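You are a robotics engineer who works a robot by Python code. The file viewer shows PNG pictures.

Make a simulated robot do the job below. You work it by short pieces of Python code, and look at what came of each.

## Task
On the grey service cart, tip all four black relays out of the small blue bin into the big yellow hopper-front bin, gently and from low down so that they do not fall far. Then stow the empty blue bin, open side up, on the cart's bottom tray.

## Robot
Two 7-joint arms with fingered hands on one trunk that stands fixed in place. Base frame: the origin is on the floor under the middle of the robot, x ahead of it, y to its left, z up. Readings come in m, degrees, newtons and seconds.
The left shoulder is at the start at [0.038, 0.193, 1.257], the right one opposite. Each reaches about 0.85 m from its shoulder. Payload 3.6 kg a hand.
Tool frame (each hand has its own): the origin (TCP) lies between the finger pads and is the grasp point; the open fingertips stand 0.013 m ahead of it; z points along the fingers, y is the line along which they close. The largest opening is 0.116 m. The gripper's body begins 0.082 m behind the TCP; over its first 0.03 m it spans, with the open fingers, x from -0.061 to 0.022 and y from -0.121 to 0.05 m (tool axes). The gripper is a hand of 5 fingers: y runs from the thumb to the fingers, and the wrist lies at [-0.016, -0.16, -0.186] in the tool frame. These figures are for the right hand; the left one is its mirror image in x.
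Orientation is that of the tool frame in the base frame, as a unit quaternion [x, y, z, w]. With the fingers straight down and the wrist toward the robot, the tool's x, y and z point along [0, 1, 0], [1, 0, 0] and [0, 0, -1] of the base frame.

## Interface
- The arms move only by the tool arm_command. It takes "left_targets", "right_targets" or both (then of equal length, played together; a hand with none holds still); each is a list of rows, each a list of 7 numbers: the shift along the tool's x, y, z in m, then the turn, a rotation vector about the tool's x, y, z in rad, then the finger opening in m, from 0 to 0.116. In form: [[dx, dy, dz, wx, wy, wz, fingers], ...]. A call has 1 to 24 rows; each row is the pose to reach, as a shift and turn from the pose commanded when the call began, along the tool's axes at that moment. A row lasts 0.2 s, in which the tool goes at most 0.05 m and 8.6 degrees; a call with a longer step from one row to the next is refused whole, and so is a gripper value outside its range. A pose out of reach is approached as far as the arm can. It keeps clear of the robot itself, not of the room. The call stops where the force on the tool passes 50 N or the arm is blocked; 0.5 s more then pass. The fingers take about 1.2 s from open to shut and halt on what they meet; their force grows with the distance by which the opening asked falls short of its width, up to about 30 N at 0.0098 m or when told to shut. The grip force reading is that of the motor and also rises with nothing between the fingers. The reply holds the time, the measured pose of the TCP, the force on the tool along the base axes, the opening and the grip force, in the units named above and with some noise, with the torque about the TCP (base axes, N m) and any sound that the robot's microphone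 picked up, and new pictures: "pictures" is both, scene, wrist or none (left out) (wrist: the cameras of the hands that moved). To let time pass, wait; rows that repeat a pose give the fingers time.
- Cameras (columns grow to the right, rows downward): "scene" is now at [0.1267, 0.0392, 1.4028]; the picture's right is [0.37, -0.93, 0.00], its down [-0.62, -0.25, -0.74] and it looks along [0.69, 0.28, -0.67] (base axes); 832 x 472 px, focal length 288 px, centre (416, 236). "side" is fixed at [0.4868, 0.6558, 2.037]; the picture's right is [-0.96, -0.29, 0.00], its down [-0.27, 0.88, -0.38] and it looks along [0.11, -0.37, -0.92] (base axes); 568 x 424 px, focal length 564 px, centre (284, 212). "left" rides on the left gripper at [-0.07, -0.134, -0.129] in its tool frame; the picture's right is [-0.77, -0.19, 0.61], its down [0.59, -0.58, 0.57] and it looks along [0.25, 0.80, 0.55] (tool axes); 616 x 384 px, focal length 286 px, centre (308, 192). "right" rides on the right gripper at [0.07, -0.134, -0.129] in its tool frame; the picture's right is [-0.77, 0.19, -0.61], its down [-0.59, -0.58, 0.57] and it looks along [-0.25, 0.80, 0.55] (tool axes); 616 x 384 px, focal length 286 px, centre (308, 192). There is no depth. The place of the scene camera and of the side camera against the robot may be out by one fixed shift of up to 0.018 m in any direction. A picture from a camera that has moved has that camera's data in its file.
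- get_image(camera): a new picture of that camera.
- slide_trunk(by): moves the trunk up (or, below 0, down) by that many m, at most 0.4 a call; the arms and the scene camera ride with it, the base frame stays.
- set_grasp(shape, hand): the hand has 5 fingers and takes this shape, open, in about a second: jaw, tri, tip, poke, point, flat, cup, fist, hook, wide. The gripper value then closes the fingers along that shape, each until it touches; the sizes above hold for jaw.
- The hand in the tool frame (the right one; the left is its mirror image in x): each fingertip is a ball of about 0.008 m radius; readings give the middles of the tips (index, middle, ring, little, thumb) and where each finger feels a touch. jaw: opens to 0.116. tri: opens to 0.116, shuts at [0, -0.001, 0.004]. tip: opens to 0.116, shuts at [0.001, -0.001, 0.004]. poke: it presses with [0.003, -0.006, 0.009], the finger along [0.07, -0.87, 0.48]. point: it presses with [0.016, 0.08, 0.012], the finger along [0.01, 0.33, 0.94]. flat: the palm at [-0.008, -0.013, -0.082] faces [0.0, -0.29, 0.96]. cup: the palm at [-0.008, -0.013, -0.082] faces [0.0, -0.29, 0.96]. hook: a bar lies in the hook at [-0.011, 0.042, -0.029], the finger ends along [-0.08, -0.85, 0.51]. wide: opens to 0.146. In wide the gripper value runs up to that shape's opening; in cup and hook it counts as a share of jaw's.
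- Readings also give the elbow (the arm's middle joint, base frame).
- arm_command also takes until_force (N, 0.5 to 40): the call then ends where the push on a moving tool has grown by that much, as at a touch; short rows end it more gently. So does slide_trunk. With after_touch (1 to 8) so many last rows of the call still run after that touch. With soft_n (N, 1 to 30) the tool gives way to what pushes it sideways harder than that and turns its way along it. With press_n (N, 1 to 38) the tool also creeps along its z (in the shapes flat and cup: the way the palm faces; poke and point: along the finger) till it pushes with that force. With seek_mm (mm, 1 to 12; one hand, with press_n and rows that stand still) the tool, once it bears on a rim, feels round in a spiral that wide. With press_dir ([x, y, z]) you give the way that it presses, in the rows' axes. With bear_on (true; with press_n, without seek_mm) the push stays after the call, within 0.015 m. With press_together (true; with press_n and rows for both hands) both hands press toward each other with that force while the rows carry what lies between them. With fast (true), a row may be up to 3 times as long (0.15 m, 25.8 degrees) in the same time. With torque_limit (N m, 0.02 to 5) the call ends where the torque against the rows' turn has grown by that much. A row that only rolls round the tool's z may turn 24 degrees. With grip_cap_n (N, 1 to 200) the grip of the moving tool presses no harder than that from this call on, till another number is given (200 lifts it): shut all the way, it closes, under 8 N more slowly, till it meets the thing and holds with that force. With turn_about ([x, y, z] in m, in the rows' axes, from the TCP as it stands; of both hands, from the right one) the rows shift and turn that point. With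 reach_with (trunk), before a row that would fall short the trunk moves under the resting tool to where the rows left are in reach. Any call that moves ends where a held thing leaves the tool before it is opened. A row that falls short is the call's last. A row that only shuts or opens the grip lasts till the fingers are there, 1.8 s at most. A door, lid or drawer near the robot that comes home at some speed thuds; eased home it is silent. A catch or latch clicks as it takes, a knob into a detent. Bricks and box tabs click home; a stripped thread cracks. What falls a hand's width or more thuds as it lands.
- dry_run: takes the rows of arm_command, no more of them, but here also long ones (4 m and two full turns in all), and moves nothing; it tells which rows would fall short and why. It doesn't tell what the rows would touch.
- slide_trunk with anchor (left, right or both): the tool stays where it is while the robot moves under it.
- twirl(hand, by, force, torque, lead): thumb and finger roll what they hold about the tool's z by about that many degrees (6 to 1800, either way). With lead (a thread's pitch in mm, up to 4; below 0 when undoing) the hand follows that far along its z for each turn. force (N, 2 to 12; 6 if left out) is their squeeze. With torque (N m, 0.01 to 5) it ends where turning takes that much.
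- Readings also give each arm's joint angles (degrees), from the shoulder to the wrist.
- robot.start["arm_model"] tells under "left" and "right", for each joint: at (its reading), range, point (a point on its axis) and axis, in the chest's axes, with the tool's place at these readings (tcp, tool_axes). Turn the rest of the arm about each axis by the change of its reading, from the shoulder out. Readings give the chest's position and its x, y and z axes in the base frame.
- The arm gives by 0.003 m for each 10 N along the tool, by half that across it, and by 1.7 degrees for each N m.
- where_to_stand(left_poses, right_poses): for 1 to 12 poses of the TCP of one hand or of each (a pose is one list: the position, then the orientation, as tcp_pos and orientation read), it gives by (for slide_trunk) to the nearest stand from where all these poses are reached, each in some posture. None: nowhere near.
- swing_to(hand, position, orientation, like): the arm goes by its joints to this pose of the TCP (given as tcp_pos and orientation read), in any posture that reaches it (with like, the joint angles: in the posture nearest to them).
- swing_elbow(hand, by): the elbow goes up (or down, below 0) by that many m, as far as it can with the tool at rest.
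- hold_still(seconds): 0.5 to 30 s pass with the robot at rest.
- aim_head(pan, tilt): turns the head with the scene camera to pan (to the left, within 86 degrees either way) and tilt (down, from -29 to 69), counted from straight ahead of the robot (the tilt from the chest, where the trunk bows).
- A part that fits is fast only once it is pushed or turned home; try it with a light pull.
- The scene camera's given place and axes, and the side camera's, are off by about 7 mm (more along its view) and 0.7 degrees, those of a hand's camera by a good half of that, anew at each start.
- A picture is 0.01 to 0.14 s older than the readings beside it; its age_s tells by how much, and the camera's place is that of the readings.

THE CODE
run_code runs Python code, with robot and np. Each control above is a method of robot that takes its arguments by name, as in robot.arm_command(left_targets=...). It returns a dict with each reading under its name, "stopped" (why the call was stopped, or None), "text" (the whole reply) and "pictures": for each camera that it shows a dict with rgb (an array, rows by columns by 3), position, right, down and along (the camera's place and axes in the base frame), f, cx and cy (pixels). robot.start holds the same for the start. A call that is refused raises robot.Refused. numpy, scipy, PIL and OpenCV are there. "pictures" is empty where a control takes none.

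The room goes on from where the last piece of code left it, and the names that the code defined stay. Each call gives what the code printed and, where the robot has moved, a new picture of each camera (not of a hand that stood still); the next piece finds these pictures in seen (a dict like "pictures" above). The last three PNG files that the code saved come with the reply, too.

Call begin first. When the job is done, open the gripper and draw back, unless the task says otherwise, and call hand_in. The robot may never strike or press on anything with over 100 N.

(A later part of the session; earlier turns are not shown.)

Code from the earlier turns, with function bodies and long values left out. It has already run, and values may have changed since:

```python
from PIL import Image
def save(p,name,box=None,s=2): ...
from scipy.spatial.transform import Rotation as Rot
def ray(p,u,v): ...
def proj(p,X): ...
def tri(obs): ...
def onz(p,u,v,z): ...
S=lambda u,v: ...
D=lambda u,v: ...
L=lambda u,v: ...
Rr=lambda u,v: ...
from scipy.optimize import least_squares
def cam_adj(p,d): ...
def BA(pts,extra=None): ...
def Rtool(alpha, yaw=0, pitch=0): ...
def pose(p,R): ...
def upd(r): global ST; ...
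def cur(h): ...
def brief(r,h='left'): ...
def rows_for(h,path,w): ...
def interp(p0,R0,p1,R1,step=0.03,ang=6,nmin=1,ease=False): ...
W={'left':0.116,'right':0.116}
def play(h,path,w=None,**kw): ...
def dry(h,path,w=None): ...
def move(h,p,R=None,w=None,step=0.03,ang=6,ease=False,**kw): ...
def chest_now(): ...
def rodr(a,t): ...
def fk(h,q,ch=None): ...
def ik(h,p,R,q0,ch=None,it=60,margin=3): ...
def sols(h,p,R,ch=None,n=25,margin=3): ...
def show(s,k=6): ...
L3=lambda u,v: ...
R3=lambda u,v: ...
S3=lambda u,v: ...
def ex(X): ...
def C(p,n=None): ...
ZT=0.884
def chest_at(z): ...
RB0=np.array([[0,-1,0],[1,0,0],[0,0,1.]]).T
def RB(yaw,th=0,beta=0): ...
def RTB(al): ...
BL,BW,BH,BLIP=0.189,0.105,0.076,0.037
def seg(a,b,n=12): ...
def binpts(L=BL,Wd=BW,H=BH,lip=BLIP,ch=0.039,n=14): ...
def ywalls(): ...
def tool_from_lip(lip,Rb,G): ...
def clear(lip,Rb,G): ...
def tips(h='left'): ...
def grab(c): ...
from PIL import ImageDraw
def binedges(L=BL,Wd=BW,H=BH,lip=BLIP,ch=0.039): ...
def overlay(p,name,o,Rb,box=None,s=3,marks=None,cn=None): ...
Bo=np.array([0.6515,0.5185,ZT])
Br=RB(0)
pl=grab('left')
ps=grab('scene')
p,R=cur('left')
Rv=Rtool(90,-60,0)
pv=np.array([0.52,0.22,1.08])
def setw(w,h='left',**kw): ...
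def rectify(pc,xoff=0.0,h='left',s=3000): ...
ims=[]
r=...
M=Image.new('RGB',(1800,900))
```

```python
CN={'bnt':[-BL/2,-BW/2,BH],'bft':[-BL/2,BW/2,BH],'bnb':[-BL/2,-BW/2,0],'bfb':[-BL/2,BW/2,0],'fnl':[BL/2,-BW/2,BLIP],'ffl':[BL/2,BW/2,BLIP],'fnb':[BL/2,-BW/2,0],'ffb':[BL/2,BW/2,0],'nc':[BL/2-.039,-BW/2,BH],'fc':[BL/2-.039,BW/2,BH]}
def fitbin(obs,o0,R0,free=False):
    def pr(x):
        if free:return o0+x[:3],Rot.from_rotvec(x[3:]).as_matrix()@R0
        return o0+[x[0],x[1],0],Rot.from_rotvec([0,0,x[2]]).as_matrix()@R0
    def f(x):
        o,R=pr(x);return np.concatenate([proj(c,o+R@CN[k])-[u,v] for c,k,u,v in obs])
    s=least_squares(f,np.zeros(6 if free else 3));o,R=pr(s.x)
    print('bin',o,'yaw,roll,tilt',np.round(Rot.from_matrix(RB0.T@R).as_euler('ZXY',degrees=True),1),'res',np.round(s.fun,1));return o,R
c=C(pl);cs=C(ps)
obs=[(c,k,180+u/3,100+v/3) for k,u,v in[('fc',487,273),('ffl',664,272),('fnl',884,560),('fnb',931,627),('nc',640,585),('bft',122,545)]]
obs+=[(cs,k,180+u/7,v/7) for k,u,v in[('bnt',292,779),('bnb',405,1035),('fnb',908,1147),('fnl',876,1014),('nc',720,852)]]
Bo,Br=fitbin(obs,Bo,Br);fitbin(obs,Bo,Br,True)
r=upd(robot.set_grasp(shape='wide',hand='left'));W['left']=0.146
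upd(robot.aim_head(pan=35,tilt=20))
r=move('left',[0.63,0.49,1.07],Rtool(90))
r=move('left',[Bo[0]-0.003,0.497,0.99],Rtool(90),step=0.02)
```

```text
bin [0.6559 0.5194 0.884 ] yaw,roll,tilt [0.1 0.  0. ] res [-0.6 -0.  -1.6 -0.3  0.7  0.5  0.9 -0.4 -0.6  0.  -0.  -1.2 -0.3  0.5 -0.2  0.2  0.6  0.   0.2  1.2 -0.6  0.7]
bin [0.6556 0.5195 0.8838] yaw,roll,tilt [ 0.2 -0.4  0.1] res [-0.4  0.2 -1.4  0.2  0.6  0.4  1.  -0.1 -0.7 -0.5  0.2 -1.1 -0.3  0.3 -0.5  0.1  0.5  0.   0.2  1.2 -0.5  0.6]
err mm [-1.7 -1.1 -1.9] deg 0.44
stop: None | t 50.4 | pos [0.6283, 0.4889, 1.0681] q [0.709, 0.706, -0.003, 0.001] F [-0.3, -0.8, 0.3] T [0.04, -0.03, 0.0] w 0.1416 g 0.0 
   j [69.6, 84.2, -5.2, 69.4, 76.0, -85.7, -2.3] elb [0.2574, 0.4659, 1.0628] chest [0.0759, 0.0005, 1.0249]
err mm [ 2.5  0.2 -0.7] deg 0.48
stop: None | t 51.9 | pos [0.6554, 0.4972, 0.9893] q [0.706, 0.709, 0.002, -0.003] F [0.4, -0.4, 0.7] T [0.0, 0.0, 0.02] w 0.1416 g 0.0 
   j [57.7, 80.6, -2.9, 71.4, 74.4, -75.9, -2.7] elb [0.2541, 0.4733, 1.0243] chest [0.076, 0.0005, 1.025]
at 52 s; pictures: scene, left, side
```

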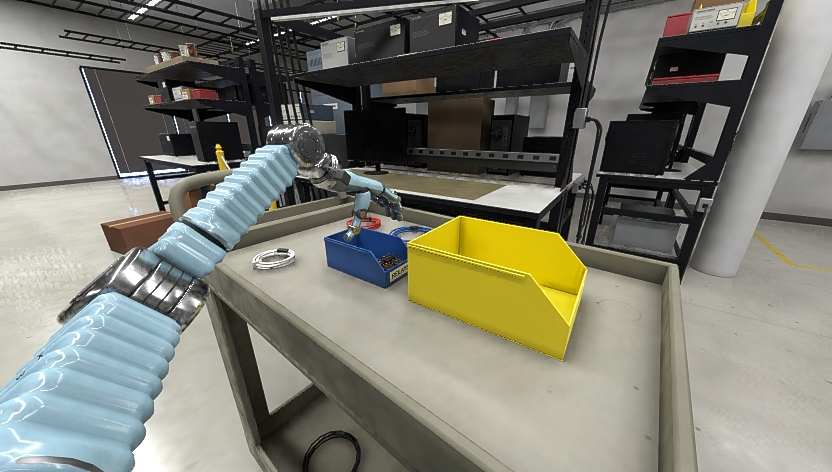

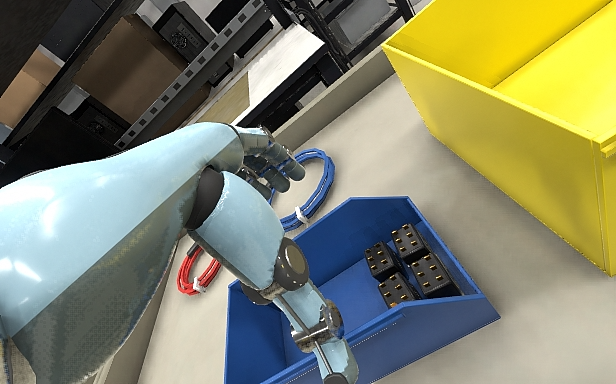

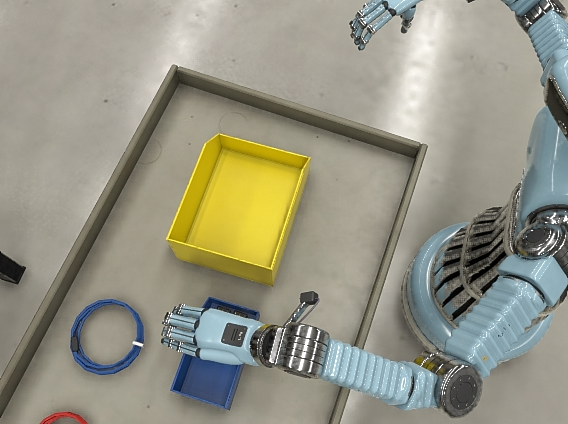

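```python
CMD={h:cur(h) for h in('left','right')}
def resync(h): CMD[h]=cur(h)
def rows_for(h,path,w):
    p0,R0=CMD[h];rows=[]
    for i,(p,R) in enumerate(path):
        wi=w[i] if hasattr(w,'__len__') else w
        rows.append([*map(float,R0.T@(np.array(p)-p0)),*map(float,Rot.from_matrix(R0.T@R).as_rotvec()),float(wi)])
    return rows
def play(h,path,w=None,**kw):
    if w is None:w=W[h]
    W[h]=w
    for i in range(0,len(path),24):
        ch=path[i:i+24]
        r=upd(robot.arm_command(**{h+'_targets':rows_for(h,ch,w)},**kw))
        pm,Rm=cur(h);pc,Rc=ch[-1];pc=np.array(pc,float)
        rv=Rot.from_matrix(Rc.T@Rm).as_rotvec()
        if r['stopped'] or np.linalg.norm(pm-pc)>0.006 or np.linalg.norm(rv)>0.03:
            resync(h)
            if r['stopped']:break
        else: CMD[h]=(pc+0.4*(pm-pc),Rc@Rot.from_rotvec(0.4*rv).as_matrix())
    return r
def move(h,p,R=None,w=None,step=0.03,ang=6,ease=False,**kw):
    p0,R0=CMD[h]
    if R is None:R=R0
    r=play(h,interp(p0,R0,p,R,step,ang,ease=ease),w,**kw)
    p1,R1=cur(h)
    print('err mm',np.round((p1-p)*1000,1),'deg',round(np.degrees(Rot.from_matrix(R1.T@R).magnitude()),2));brief(r,h)
    if r.get(h+'_touch') is not None:print('   touch',r[h+'_touch'])
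    for l in r['text'].split('\n'):
        if 'sound' in l or 'short' in l or 'heard' in l:print('   >>',l)
    return r
def hs(t=1.5,h='left'):
    r=upd(robot.hold_still(seconds=t));print('mean F',r[h+'_contact_force'],'T',r[h+'_ft_torque'],'w',r[h+'_width'],'g',r[h+'_gripper_force'],'touch',r.get(h+'_touch'),[l for l in r['text'].split('\n') if 'mean' in l or 'sound' in l]);return r
hs(2)
r=move('left',[Bo[0]-0.004,0.497,0.941],Rtool(90),step=0.008,until_force=3)
r=setw(0.122);print(r['left_width'],r.get('left_touch'),r['left_contact_force'])
r=setw(0.09,grip_cap_n=15);print(r['text'])
overlay(grab('left'),'a.png',Bo,Br,(100,100,616,384),3,tips())
overlay(grab('scene'),'b.png',Bo,Br,(280,150,460,320),6,tips())
```

```text
mean F [0.5, -0.1, 0.7] T [0.01, -0.04, 0.05] w 0.1416 g 0.1 touch None ['left_mean force: [-0.05, 0.06, -0.08]', 'right_mean force: [0.15, -0.03, 0.04]']
err mm [-1.7  0.8  1.3] deg 0.23
stop: None | t 56.3 | pos [0.6502, 0.4978, 0.9423] q [0.706, 0.708, 0.001, 0.001] F [-0.6, -0.3, -0.4] T [0.03, 0.04, -0.01] w 0.1416 g 0.2 
   j [46.4, 79.6, 1.6, 76.0, 74.9, -70.1, -1.5] elb [0.232, 0.4773, 0.9975] chest [0.0761, 0.0005, 1.0249]
0.1214 None [-0.7, -1.0, 0.4]
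time_s: 58.7
left_tcp_pos: [0.6501, 0.4974, 0.9425]
left_orientation: [0.706, 0.708, 0.001, 0.001]
left_contact_force: [1.7, 0.2, 0.1]
left_mean force: [0.11, -0.07, 0.19]
left_ft_torque: [0.05, -0.02, -0.02]
left_width: 0.0995
left_gripper_force: 14.6
left_shape: wide
left_fingertips: [[-0.009, 0.0567, 0.0052], [0.0101, 0.0579, 0.0054], [0.0272, 0.0585, -0.0002], [0.0438, 0.0577, -0.0167], [-0.0002, -0.0586, 0.0037]]
left_touch: [[-0.009, 0.0522, 0.0049], [0.0094, 0.0514, 0.0048], [0.0287, 0.0514, -0.0002], [0.044, 0.0514, -0.0162], [0.0005, -0.0533, 0.0039]]
left_joint angles: [46.4, 79.6, 1.6, 76.1, 75.0, -70.1, -1.5]
left_elbow: [0.2345, 0.4799, 0.9982]
right_tcp_pos: [0.5201, -0.3004, 0.921]
right_orientation: [0.382, 0.92, 0.082, 0.033]
right_contact_force: [-0.1, 0.0, 0.5]
right_mean force: [-0.07, -0.05, 0.4]
right_ft_torque: [-0.02, 0.01, 0.0]
right_width: 0.1157
right_gripper_force: 0.1
right_shape: jaw
right_fingertips: [[0.0089, 0.0664, 0.0046], [-0.0107, 0.066, 0.0055], [-0.0285, 0.0657, 0.0], [-0.0442, 0.0666, -0.0196], [0.0006, -0.067, 0.004]]
right_joint angles: [18.5, 67.6, 28.3, 109.7, 101.7, -73.3, -24.8]
right_elbow: [0.1607, -0.4817, 0.9134]
left joints allow a turn about the tool's z of: [30.0, -100.0]
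trunk travel left (down, up): [-0.22, 0.542]
chest position: [0.076, 0.0006, 1.025]
chest axes: [[0.9678, 0.0, -0.2515], [0.0, 1.0, -0.0001], [0.2515, 0.0001, 0.9678]]
head pan, tilt: [35.1, 20.1]
at 59 s; pictures: scene, left, side, a.png, b.png
```

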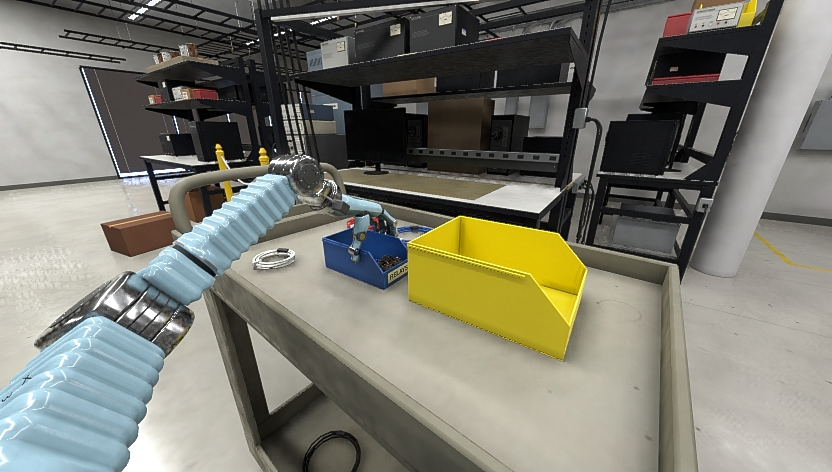

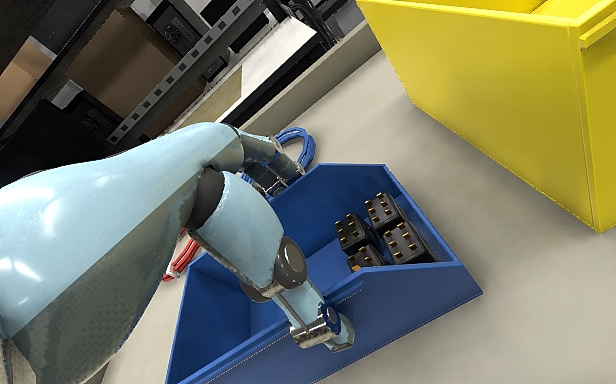

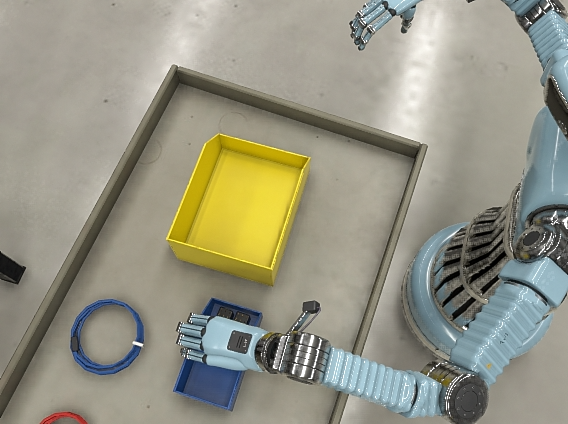

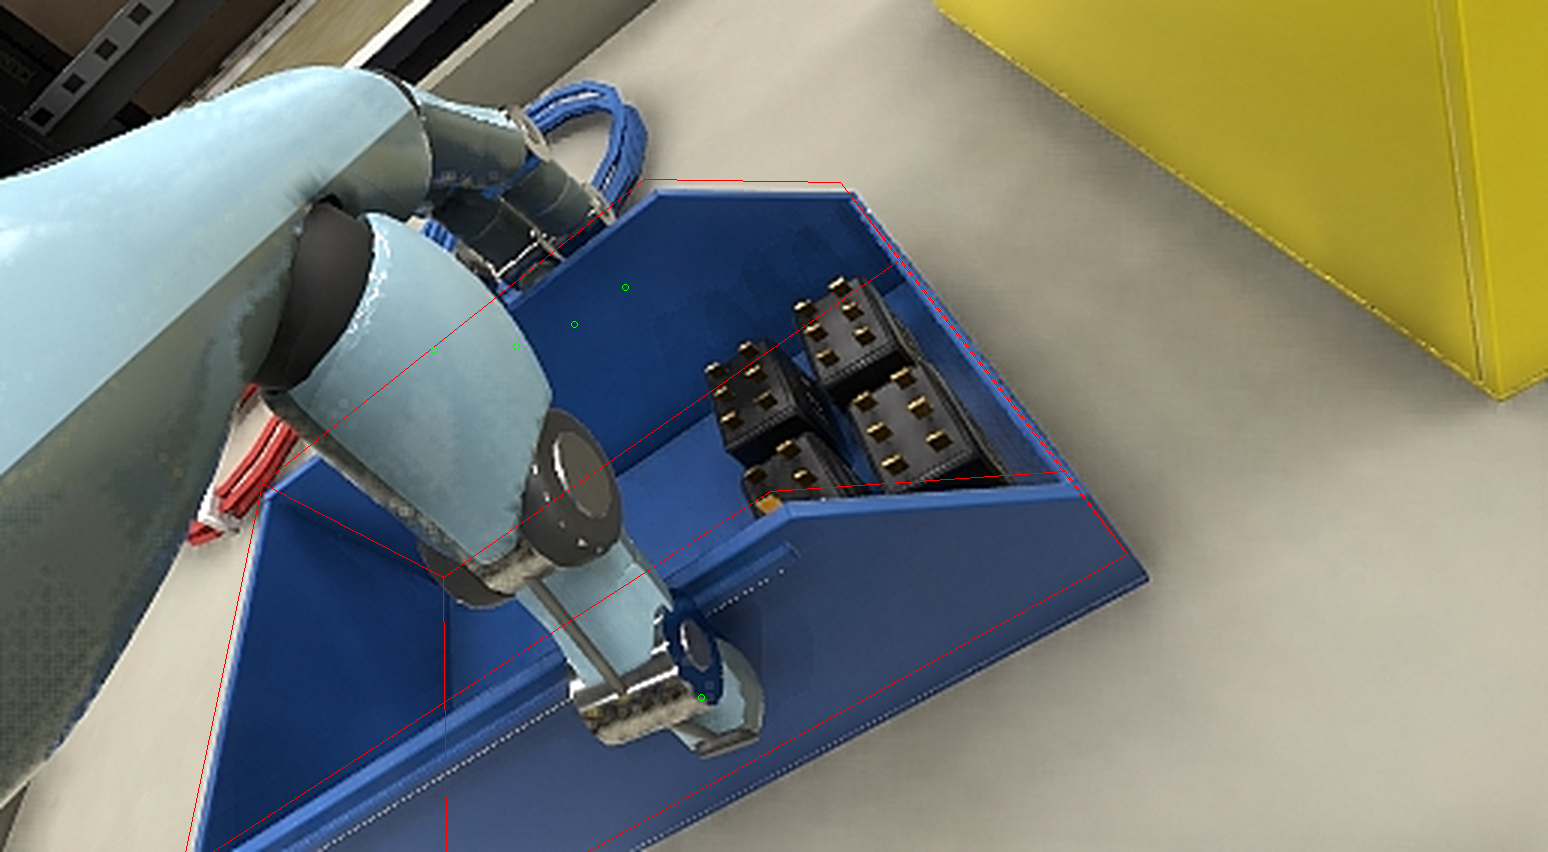

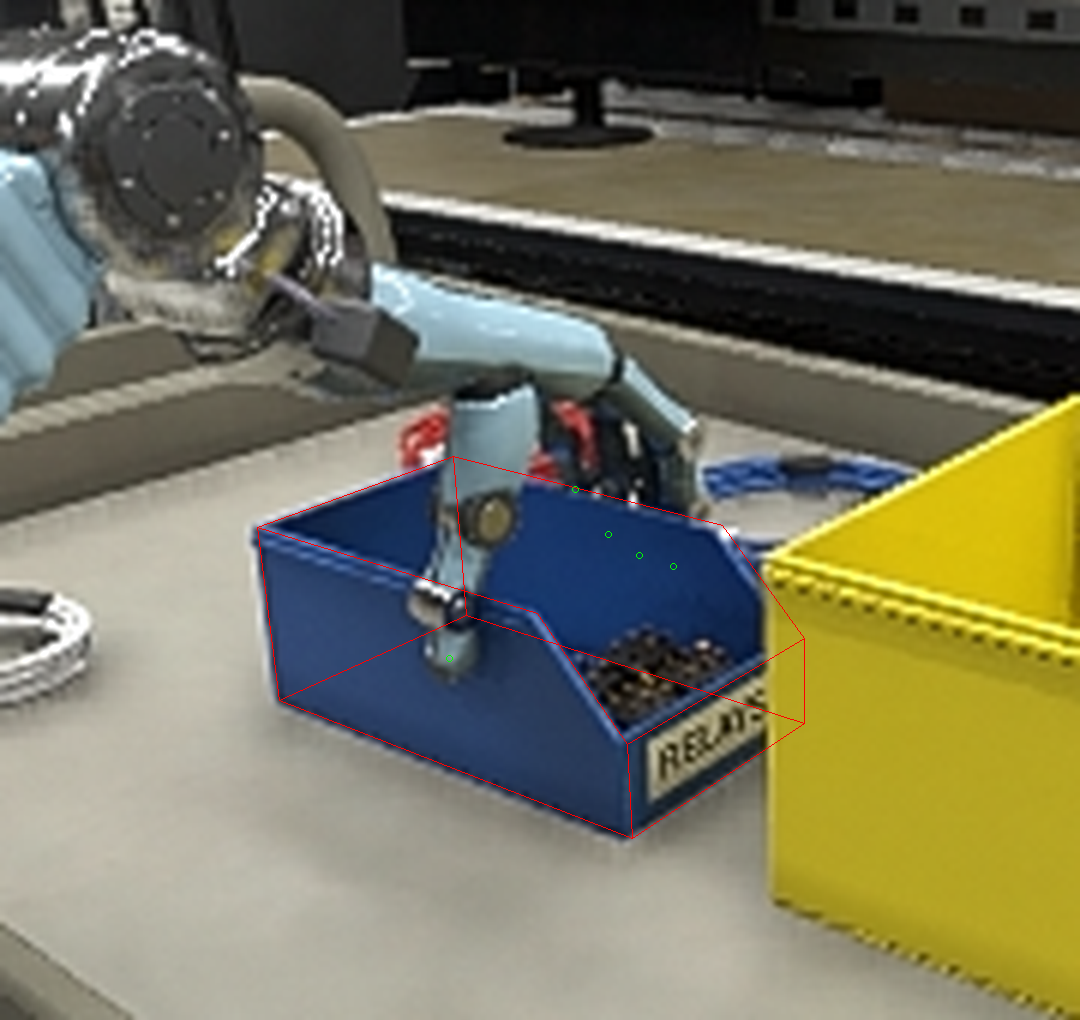

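```python
p0,R0=CMD['left']
r=move('left',p0+[0,0,0.02],R0,step=0.005,ease=True,grip_cap_n=20)
r=hs(3)
Ts=[robot.hold_still(seconds=0.5)['left_ft_torque'] for i in range(8)];print(np.mean(Ts,0))
pl=grab('left')
overlay(pl,'a.png',Bo+[-0.005,0,0.02],Br,(100,100,616,384),3,tips())
```

```text
err mm [-0.5 -0.7 -0.1] deg 0.13
stop: None | t 61.3 | pos [0.6507, 0.4966, 0.9614] q [0.706, 0.708, 0.0, 0.001] F [0.0, 0.0, -2.8] T [0.01, 0.02, -0.04] w 0.1017 g 19.8 
   j [50.1, 80.4, 0.5, 74.8, 75.2, -72.5, -1.7] elb [0.2362, 0.4767, 1.0066] chest [0.0763, 0.0007, 1.0249]
   touch [[-0.0077, 0.0591, 0.0026], [0.0098, 0.0572, 0.0048], [0.0276, 0.0568, -0.0009], [0.0444, 0.0567, -0.0127], [-0.0029, -0.0474, -0.0145]]
mean F [-0.3, -0.2, -2.6] T [0.05, -0.03, 0.02] w 0.1003 g 20.2 touch [[-0.0097, 0.0568, 0.0042], [0.0092, 0.0574, 0.0045], [0.0267, 0.0562, 0.0], [0.0444, 0.0544, -0.0107], [-0.0018, -0.0482, -0.0144]] ['left_mean force: [0.09, 0.09, -2.5]', 'right_mean force: [0.06, -0.1, -0.13]']
[ 0.0438 -0.0025  0.0075]
at 68 s; pictures: scene, left, side, a.png
```

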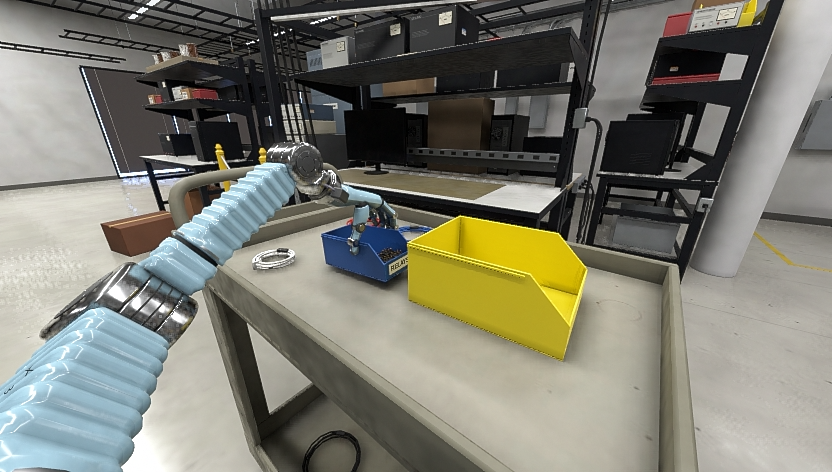

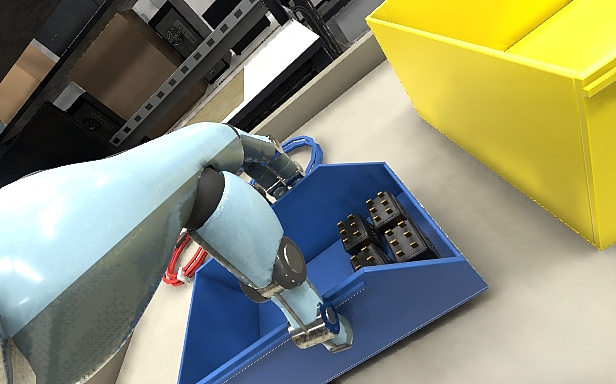

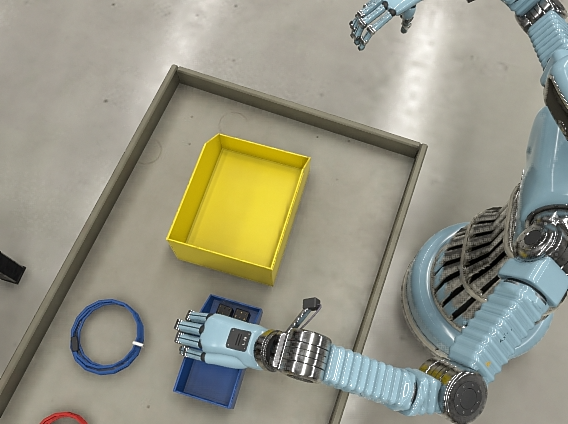

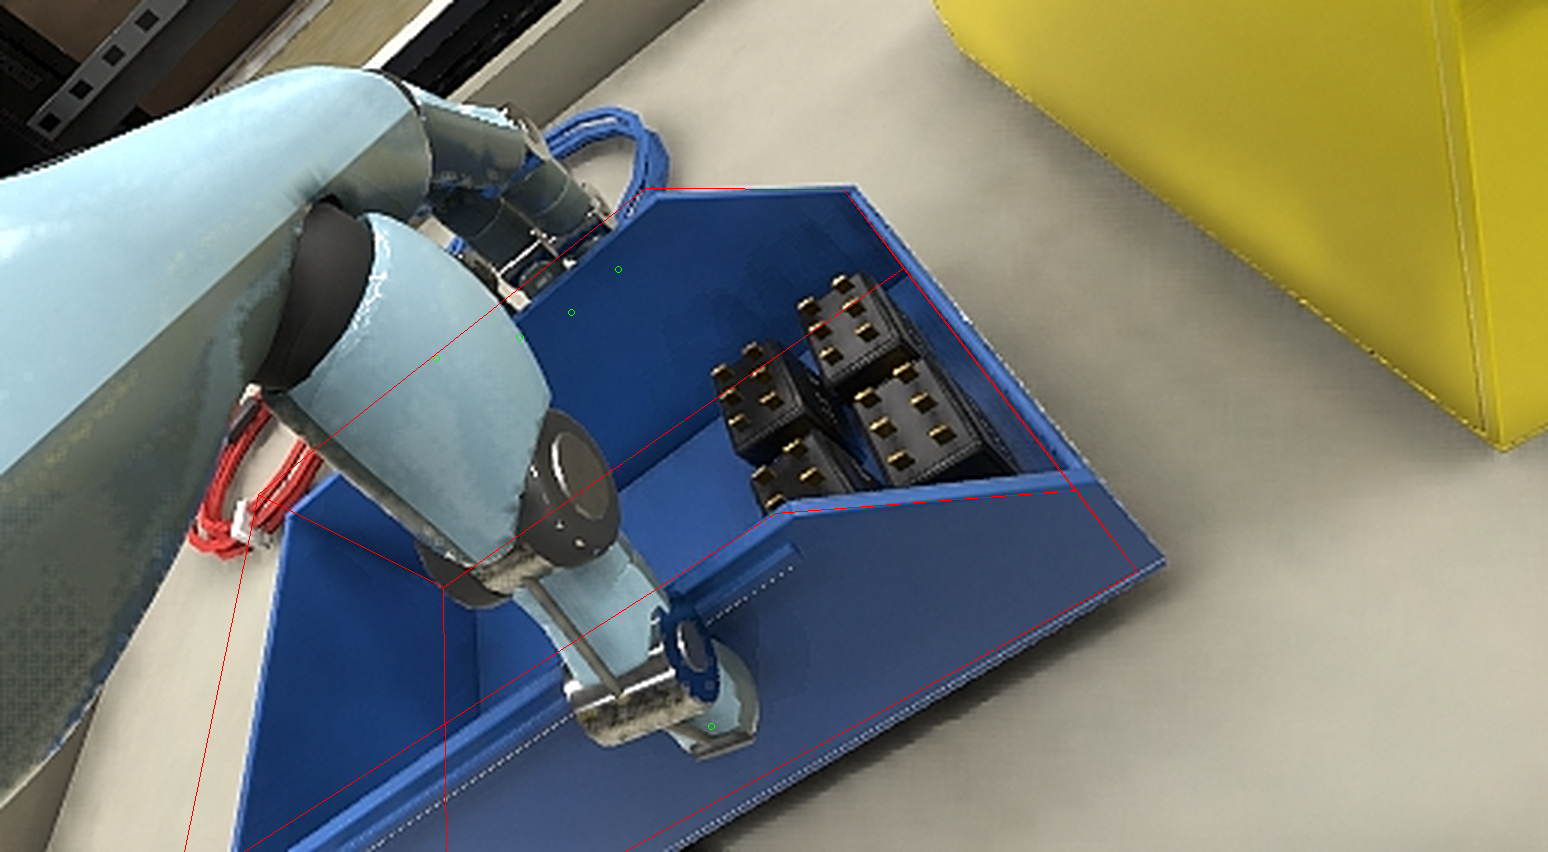

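```python
R1=Rtool(90,20)
r=move('left',[0.604,0.490,0.962],R1,step=0.012,ang=3,ease=True)
r=move('left',[0.604,0.490,0.949],R1,step=0.004)
r=move('left',[0.604,0.490,0.938],R1,step=0.0015,until_force=2.5)
r=hs(1)
```

```text
err mm [-0.9  0.2 -0.1] deg 0.12
stop: None | t 70.7 | pos [0.6031, 0.4902, 0.9619] q [0.574, 0.819, 0.0, 0.001] F [0.2, 0.3, -2.6] T [0.0, -0.02, 0.01] w 0.0987 g 20.1 
   j [33.3, 88.4, 7.7, 95.5, 64.6, -74.6, 33.2] elb [0.1878, 0.4933, 1.0265] chest [0.0761, 0.0007, 1.0252]
   touch [[-0.0078, 0.0506, 0.0052], [0.0105, 0.0515, 0.0044], None, None, [0.0008, -0.0545, 0.0041]]
err mm [-0.3  0.6 -0.6] deg 0.26
stop: None | t 72.0 | pos [0.6037, 0.4906, 0.9484] q [0.575, 0.818, -0.001, -0.001] F [-0.8, 0.7, -2.0] T [0.02, 0.02, 0.02] w 0.1003 g 20.1 
   j [31.8, 87.5, 7.8, 96.3, 63.5, -73.6, 33.8] elb [0.1846, 0.4915, 1.0213] chest [0.0761, 0.0006, 1.0253]
   touch [[-0.008, 0.0545, 0.0044], [0.0098, 0.0542, 0.0022], [0.0266, 0.0542, 0.0005], [0.0428, 0.0542, -0.0114], [-0.0018, -0.0502, -0.0142]]
err mm [0.5 0.5 6.8] deg 0.24
stop: stopped in row 6 (left hand): the force on the tool changed by as much as was asked; the commanded pose now lies on the row's line, as far along as the tool got | t 73.7 | pos [0.6045, 0.4905, 0.9448] q [0.575, 0.818, 0.0, -0.001] F [-0.5, -0.2, -1.7] T [0.07, 0.06, 0.0] w 0.1009 g 20.1 
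   j [31.2, 87.2, 7.8, 96.5, 63.1, -73.3, 33.9] elb [0.1831, 0.4937, 1.0206] chest [0.0759, 0.0006, 1.0253]
   touch [[-0.008, 0.0592, 0.0033], [0.0097, 0.0576, 0.0031], [0.0274, 0.0574, 0.0], [0.0445, 0.0565, -0.0141], [-0.0031, -0.0465, -0.0145]]
mean F [0.3, 1.5, 0.0] T [0.06, -0.1, 0.01] w 0.0993 g 20.1 touch [[-0.0084, 0.0519, 0.005], [0.0105, 0.0513, 0.0028], None, None, [-0.0003, -0.0523, 0.0045]] ['left_mean force: [-0.29, 0.14, -0.31]', 'right_mean force: [0.1, 0.07, -0.06]']
at 75 s; pictures: scene, left, side
```

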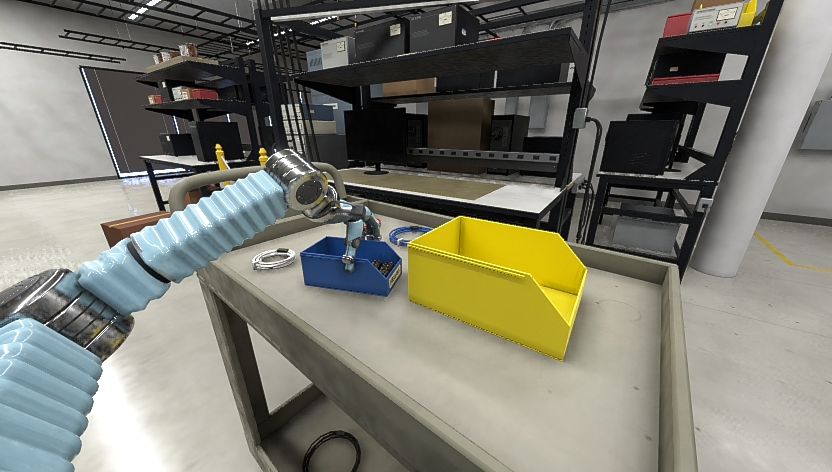

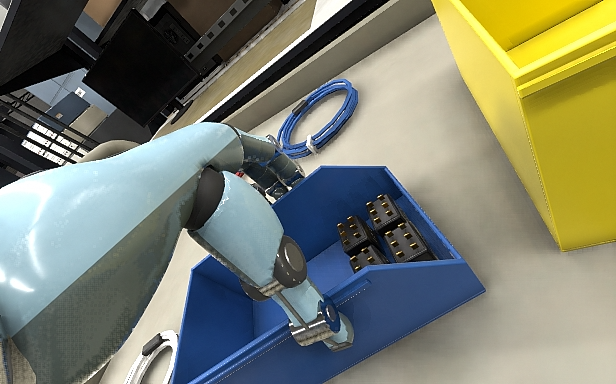

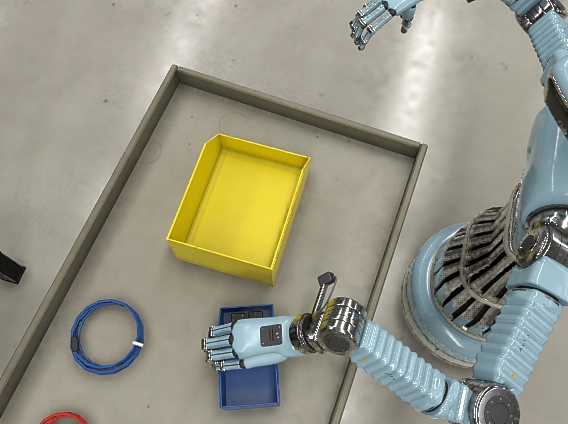

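```python
p0,R0=CMD['left']
r=move('left',p0+[0,0,-0.0015],R0,step=0.001)
r=setw(0.112);r=setw(0.146);print(r['left_width'],r.get('left_touch'))
r=move('left',CMD['left'][0]+[-0.003,0,0.05],R1,step=0.01)
pl=grab('left');ps=grab('scene');pd=grab('side')
Br=RB(20);Bo=np.array([0.5975,0.511,ZT])
overlay(pl,'a.png',Bo,Br,(100,100,616,384),3,tips())
overlay(ps,'b.png',Bo,Br,(260,170,440,320),6,tips())
overlay(pd,'c.png',Bo,Br,(180,270,330,424),6,tips())
```

```text
err mm [-0.5  0.2  1.8] deg 0.16
stop: None | t 75.5 | pos [0.604, 0.4907, 0.9451] q [0.575, 0.818, 0.001, 0.0] F [0.6, 0.3, 2.0] T [0.11, -0.27, 0.0] w 0.1003 g 20.2 
   j [30.7, 87.2, 8.4, 96.6, 63.1, -73.1, 33.9] elb [0.1862, 0.4953, 1.0174] chest [0.0759, 0.0004, 1.0253]
   touch [[-0.0079, 0.0543, 0.004], [0.0098, 0.0537, 0.0035], [0.0268, 0.0542, 0.0001], [0.043, 0.053, -0.0129], [-0.0014, -0.0518, -0.0139]]
0.1452 None
err mm [-1.7 -1.2  0.6] deg 0.26
stop: None | t 80.3 | pos [0.5996, 0.4894, 0.9946] q [0.575, 0.818, -0.001, 0.001] F [0.5, 0.1, 0.3] T [-0.01, -0.01, -0.03] w 0.1452 g 0.1 
   j [38.7, 90.4, 6.0, 93.7, 67.1, -77.7, 31.7] elb [0.1921, 0.4903, 1.0438] chest [0.0759, 0.0005, 1.0253]
at 80 s; pictures: scene, left, side, a.png, b.png, c.png
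```

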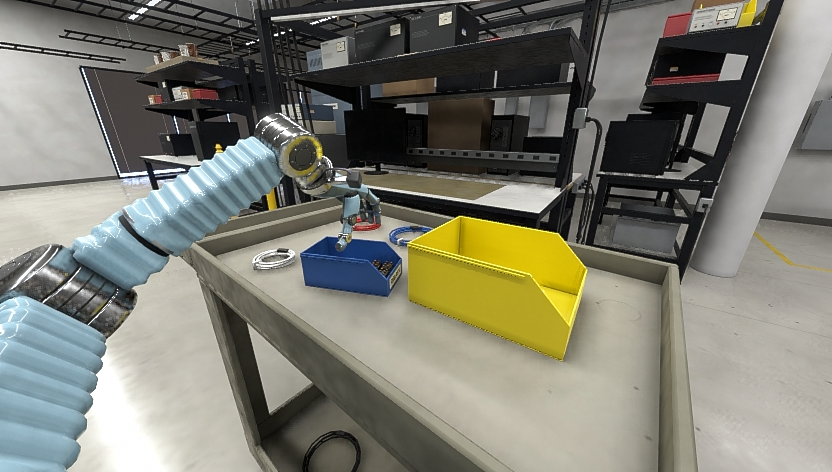

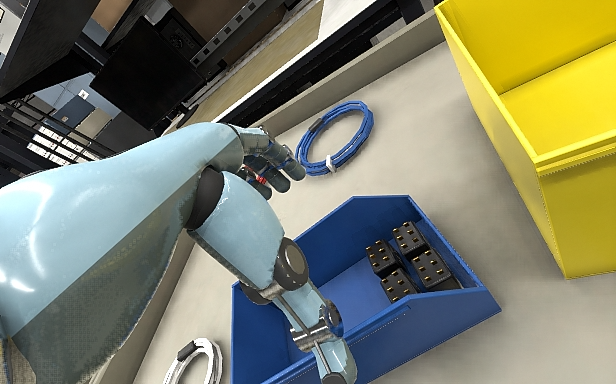

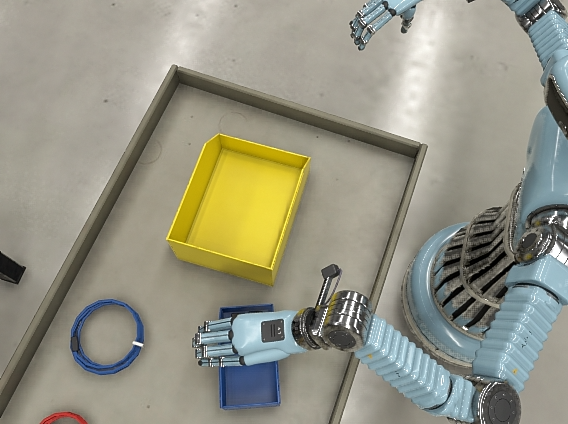

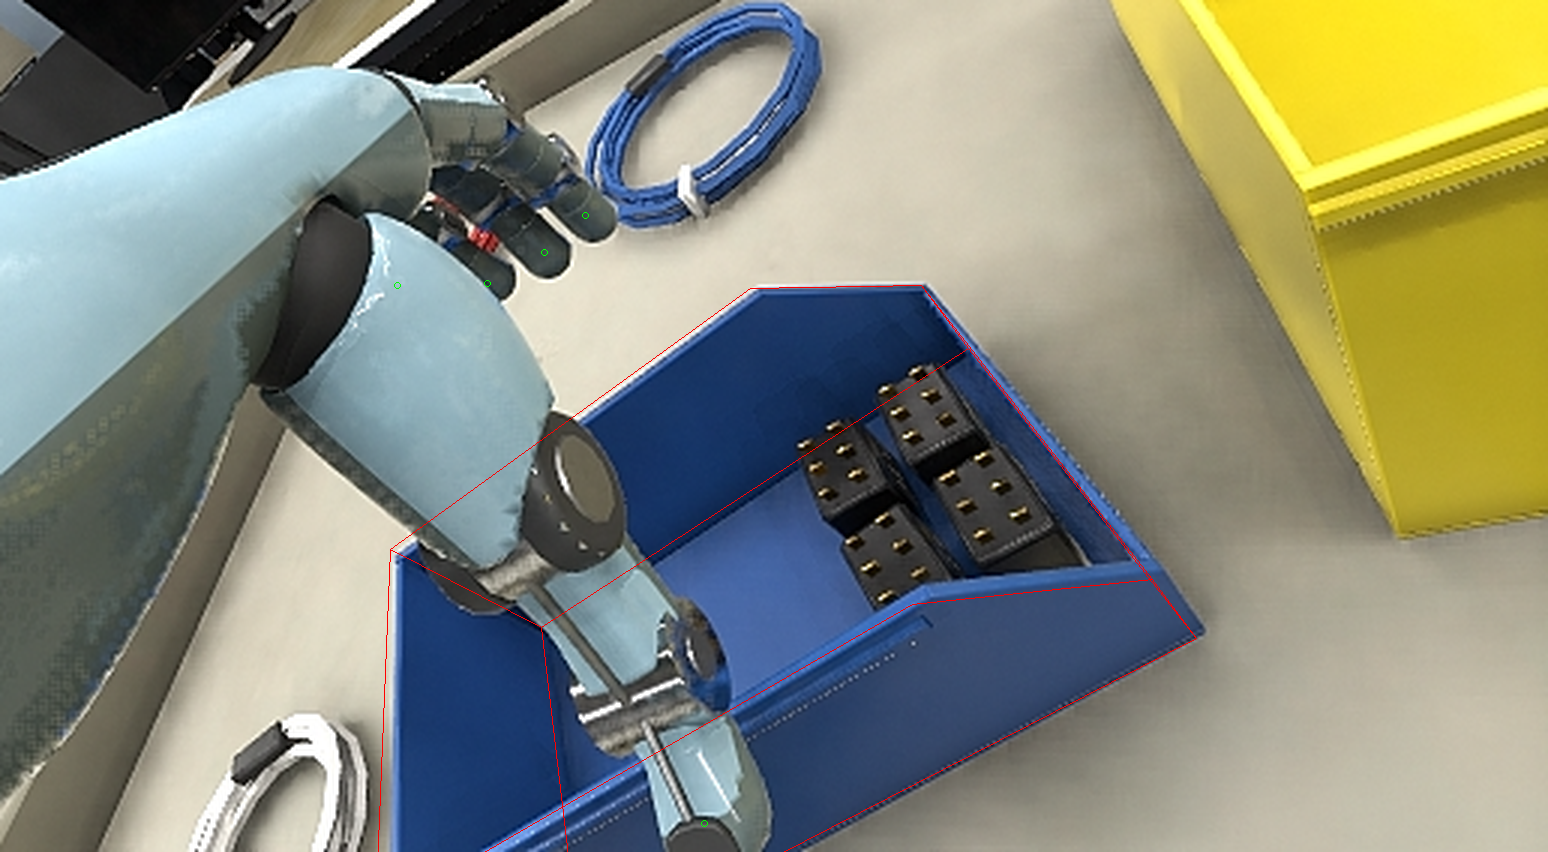

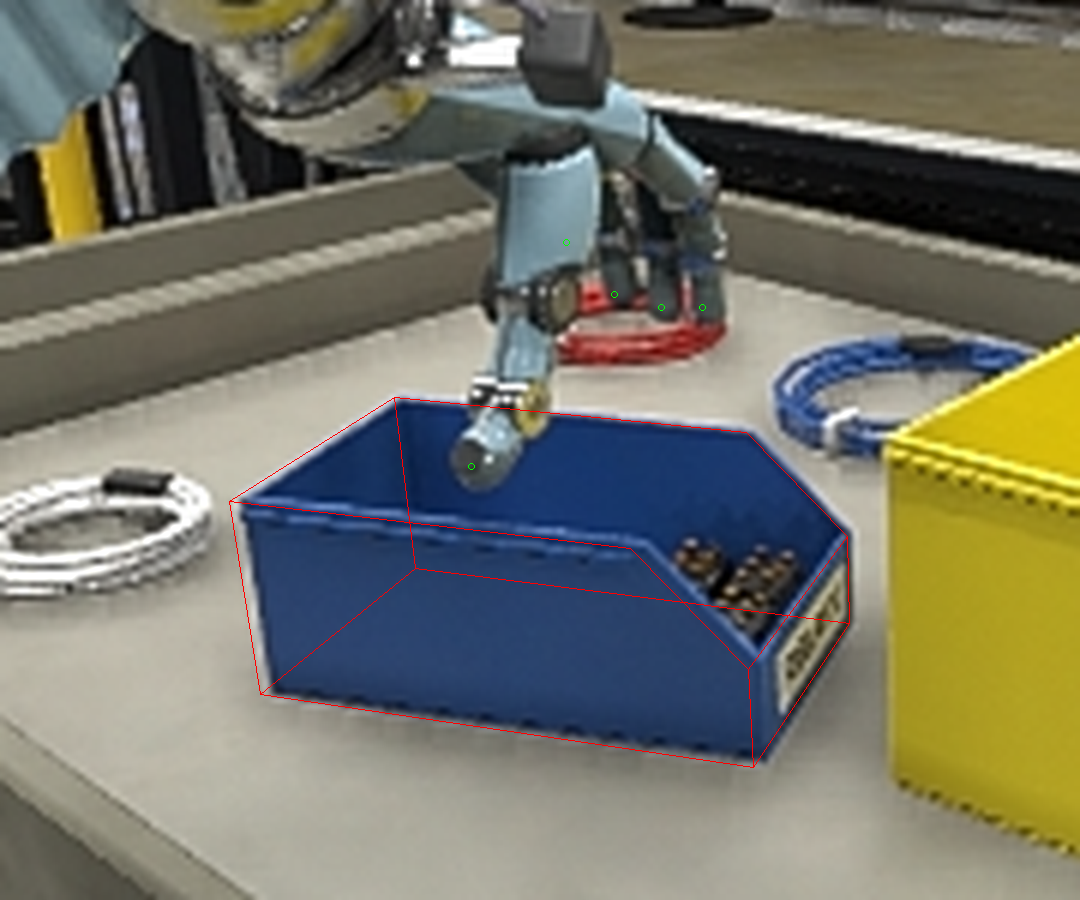

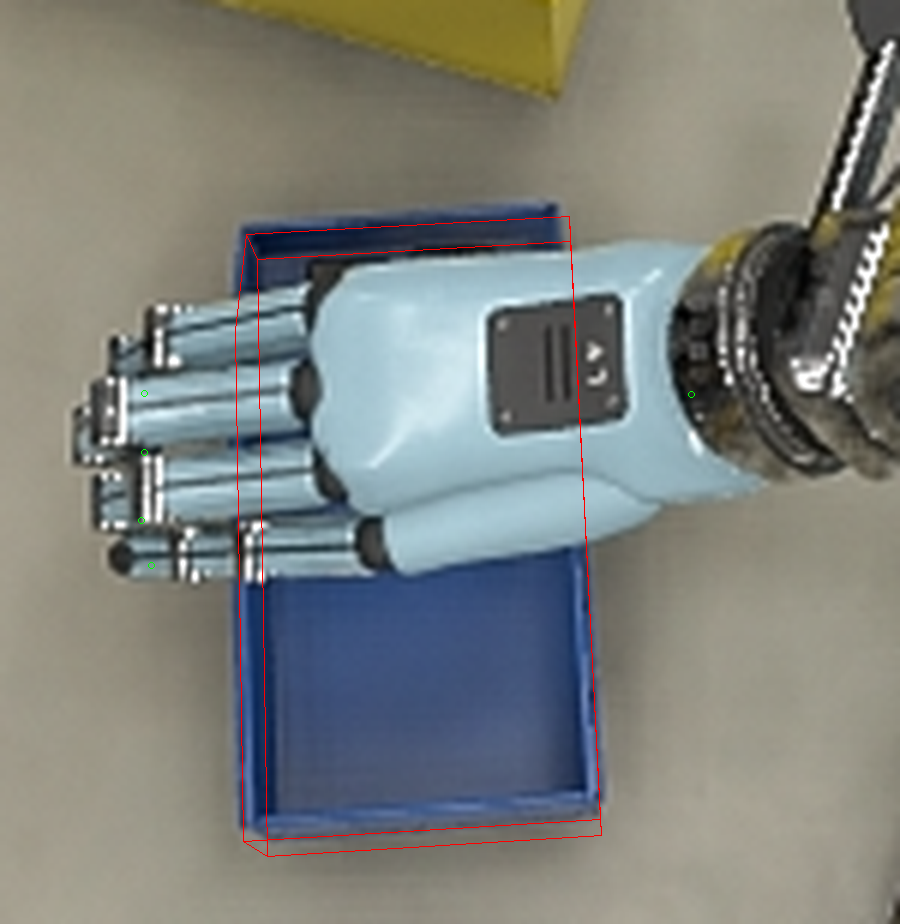

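```python
c=C(pl);cs=C(ps)
obs=[(c,k,100+u/3,100+v/3) for k,u,v in[('fc',757,288),('ffl',927,284),('fnl',1163,569),('fnb',1206,631),('nc',927,592),('bft',393,552)]]
obs+=[(cs,k,260+u/6,170+v/6) for k,u,v in[('bnt',241,502),('bnb',272,690),('fnb',763,760),('fnl',762,656),('nc',643,543),('bft',402,401),('fc',752,430),('ffl',851,533)]]
Bo,Br=fitbin(obs,Bo,Br)
G=(np.array([-0.038,-0.003,0.061]),RTB(56))
pg=Bo+Br@G[0];Rg=Br@G[1];print(pg)
print(dry('left',[(pg+[0,0,0.05],Rg),(pg,Rg)]))
r=move('left',pg+[0,0,0.06],Rg,step=0.015,ang=5)
r=move('left',pg+[0,0,0.02],Rg,step=0.008,until_force=2.5)
r=move('left',pg,Rg,step=0.003,until_force=2.5)
hs(1)
overlay(grab('left'),'a.png',Bo,Br,(100,60,616,384),3,tips())
overlay(grab('scene'),'b.png',Bo,Br,(240,160,440,320),6,tips())
overlay(grab('side'),'c.png',Bo,Br,(180,270,330,424),6,tips())
```

```text
bin [0.5981 0.5085 0.884 ] yaw,roll,tilt [20.7  0.   0. ] res [-0.4 -1.4 -0.5 -1.4  0.2 -0.3  0.1 -0.7 -0.4  1.   0.5 -0.5 -1.   0.3 -1.   1.2  0.1  1.2 -0.5  2.3 -0.5  1.  -0.8 -0.3 -0.   0.4  0.2  0.5]
[0.5818 0.543  0.945 ]
every row is in reach
left fingertips at the last pose, as now bent (base frame): [[0.659, 0.568, 0.953], [0.654, 0.582, 0.943], [0.647, 0.598, 0.935], [0.634, 0.62, 0.944], [0.506, 0.517, 0.947]]
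err mm [-0.3 -0.7 -0.9] deg 0.46
stop: None | t 82.2 | pos [0.5815, 0.5423, 1.0041] q [0.542, 0.787, -0.167, 0.244] F [0.8, 0.4, -0.1] T [0.01, 0.04, -0.03] w 0.1452 g 0.1 
   j [26.8, 78.4, 34.5, 75.5, 83.3, -76.3, 22.3] elb [0.1795, 0.493, 0.9774] chest [0.076, 0.0006, 1.0253]
err mm [-0.1 -0.1  1.3] deg 0.3
stop: None | t 84.1 | pos [0.5817, 0.5429, 0.9663] q [0.542, 0.787, -0.165, 0.242] F [-1.3, 0.5, 0.2] T [0.02, 0.03, 0.0] w 0.1452 g 0.1 
   j [23.1, 74.0, 35.7, 78.1, 81.4, -73.7, 21.0] elb [0.1731, 0.4886, 0.9517] chest [0.076, 0.0007, 1.0252]
err mm [ 0.9  0.3 -0.6] deg 0.2
stop: None | t 86.0 | pos [0.5827, 0.5433, 0.9444] q [0.543, 0.787, -0.166, 0.242] F [-0.3, -0.2, -0.3] T [-0.04, -0.02, 0.03] w 0.1452 g 0.0 
   j [21.6, 71.8, 35.9, 78.8, 80.7, -72.2, 20.0] elb [0.1639, 0.4865, 0.9366] chest [0.0759, 0.0006, 1.0253]
mean F [0.2, -0.4, -0.1] T [-0.01, 0.01, -0.01] w 0.1452 g 0.1 touch None ['left_mean force: [-0.08, 0.02, 0.12]', 'right_mean force: [-0.05, -0.42, -0.08]']
at 87 s; pictures: scene, left, side, a.png, b.png, c.png
```

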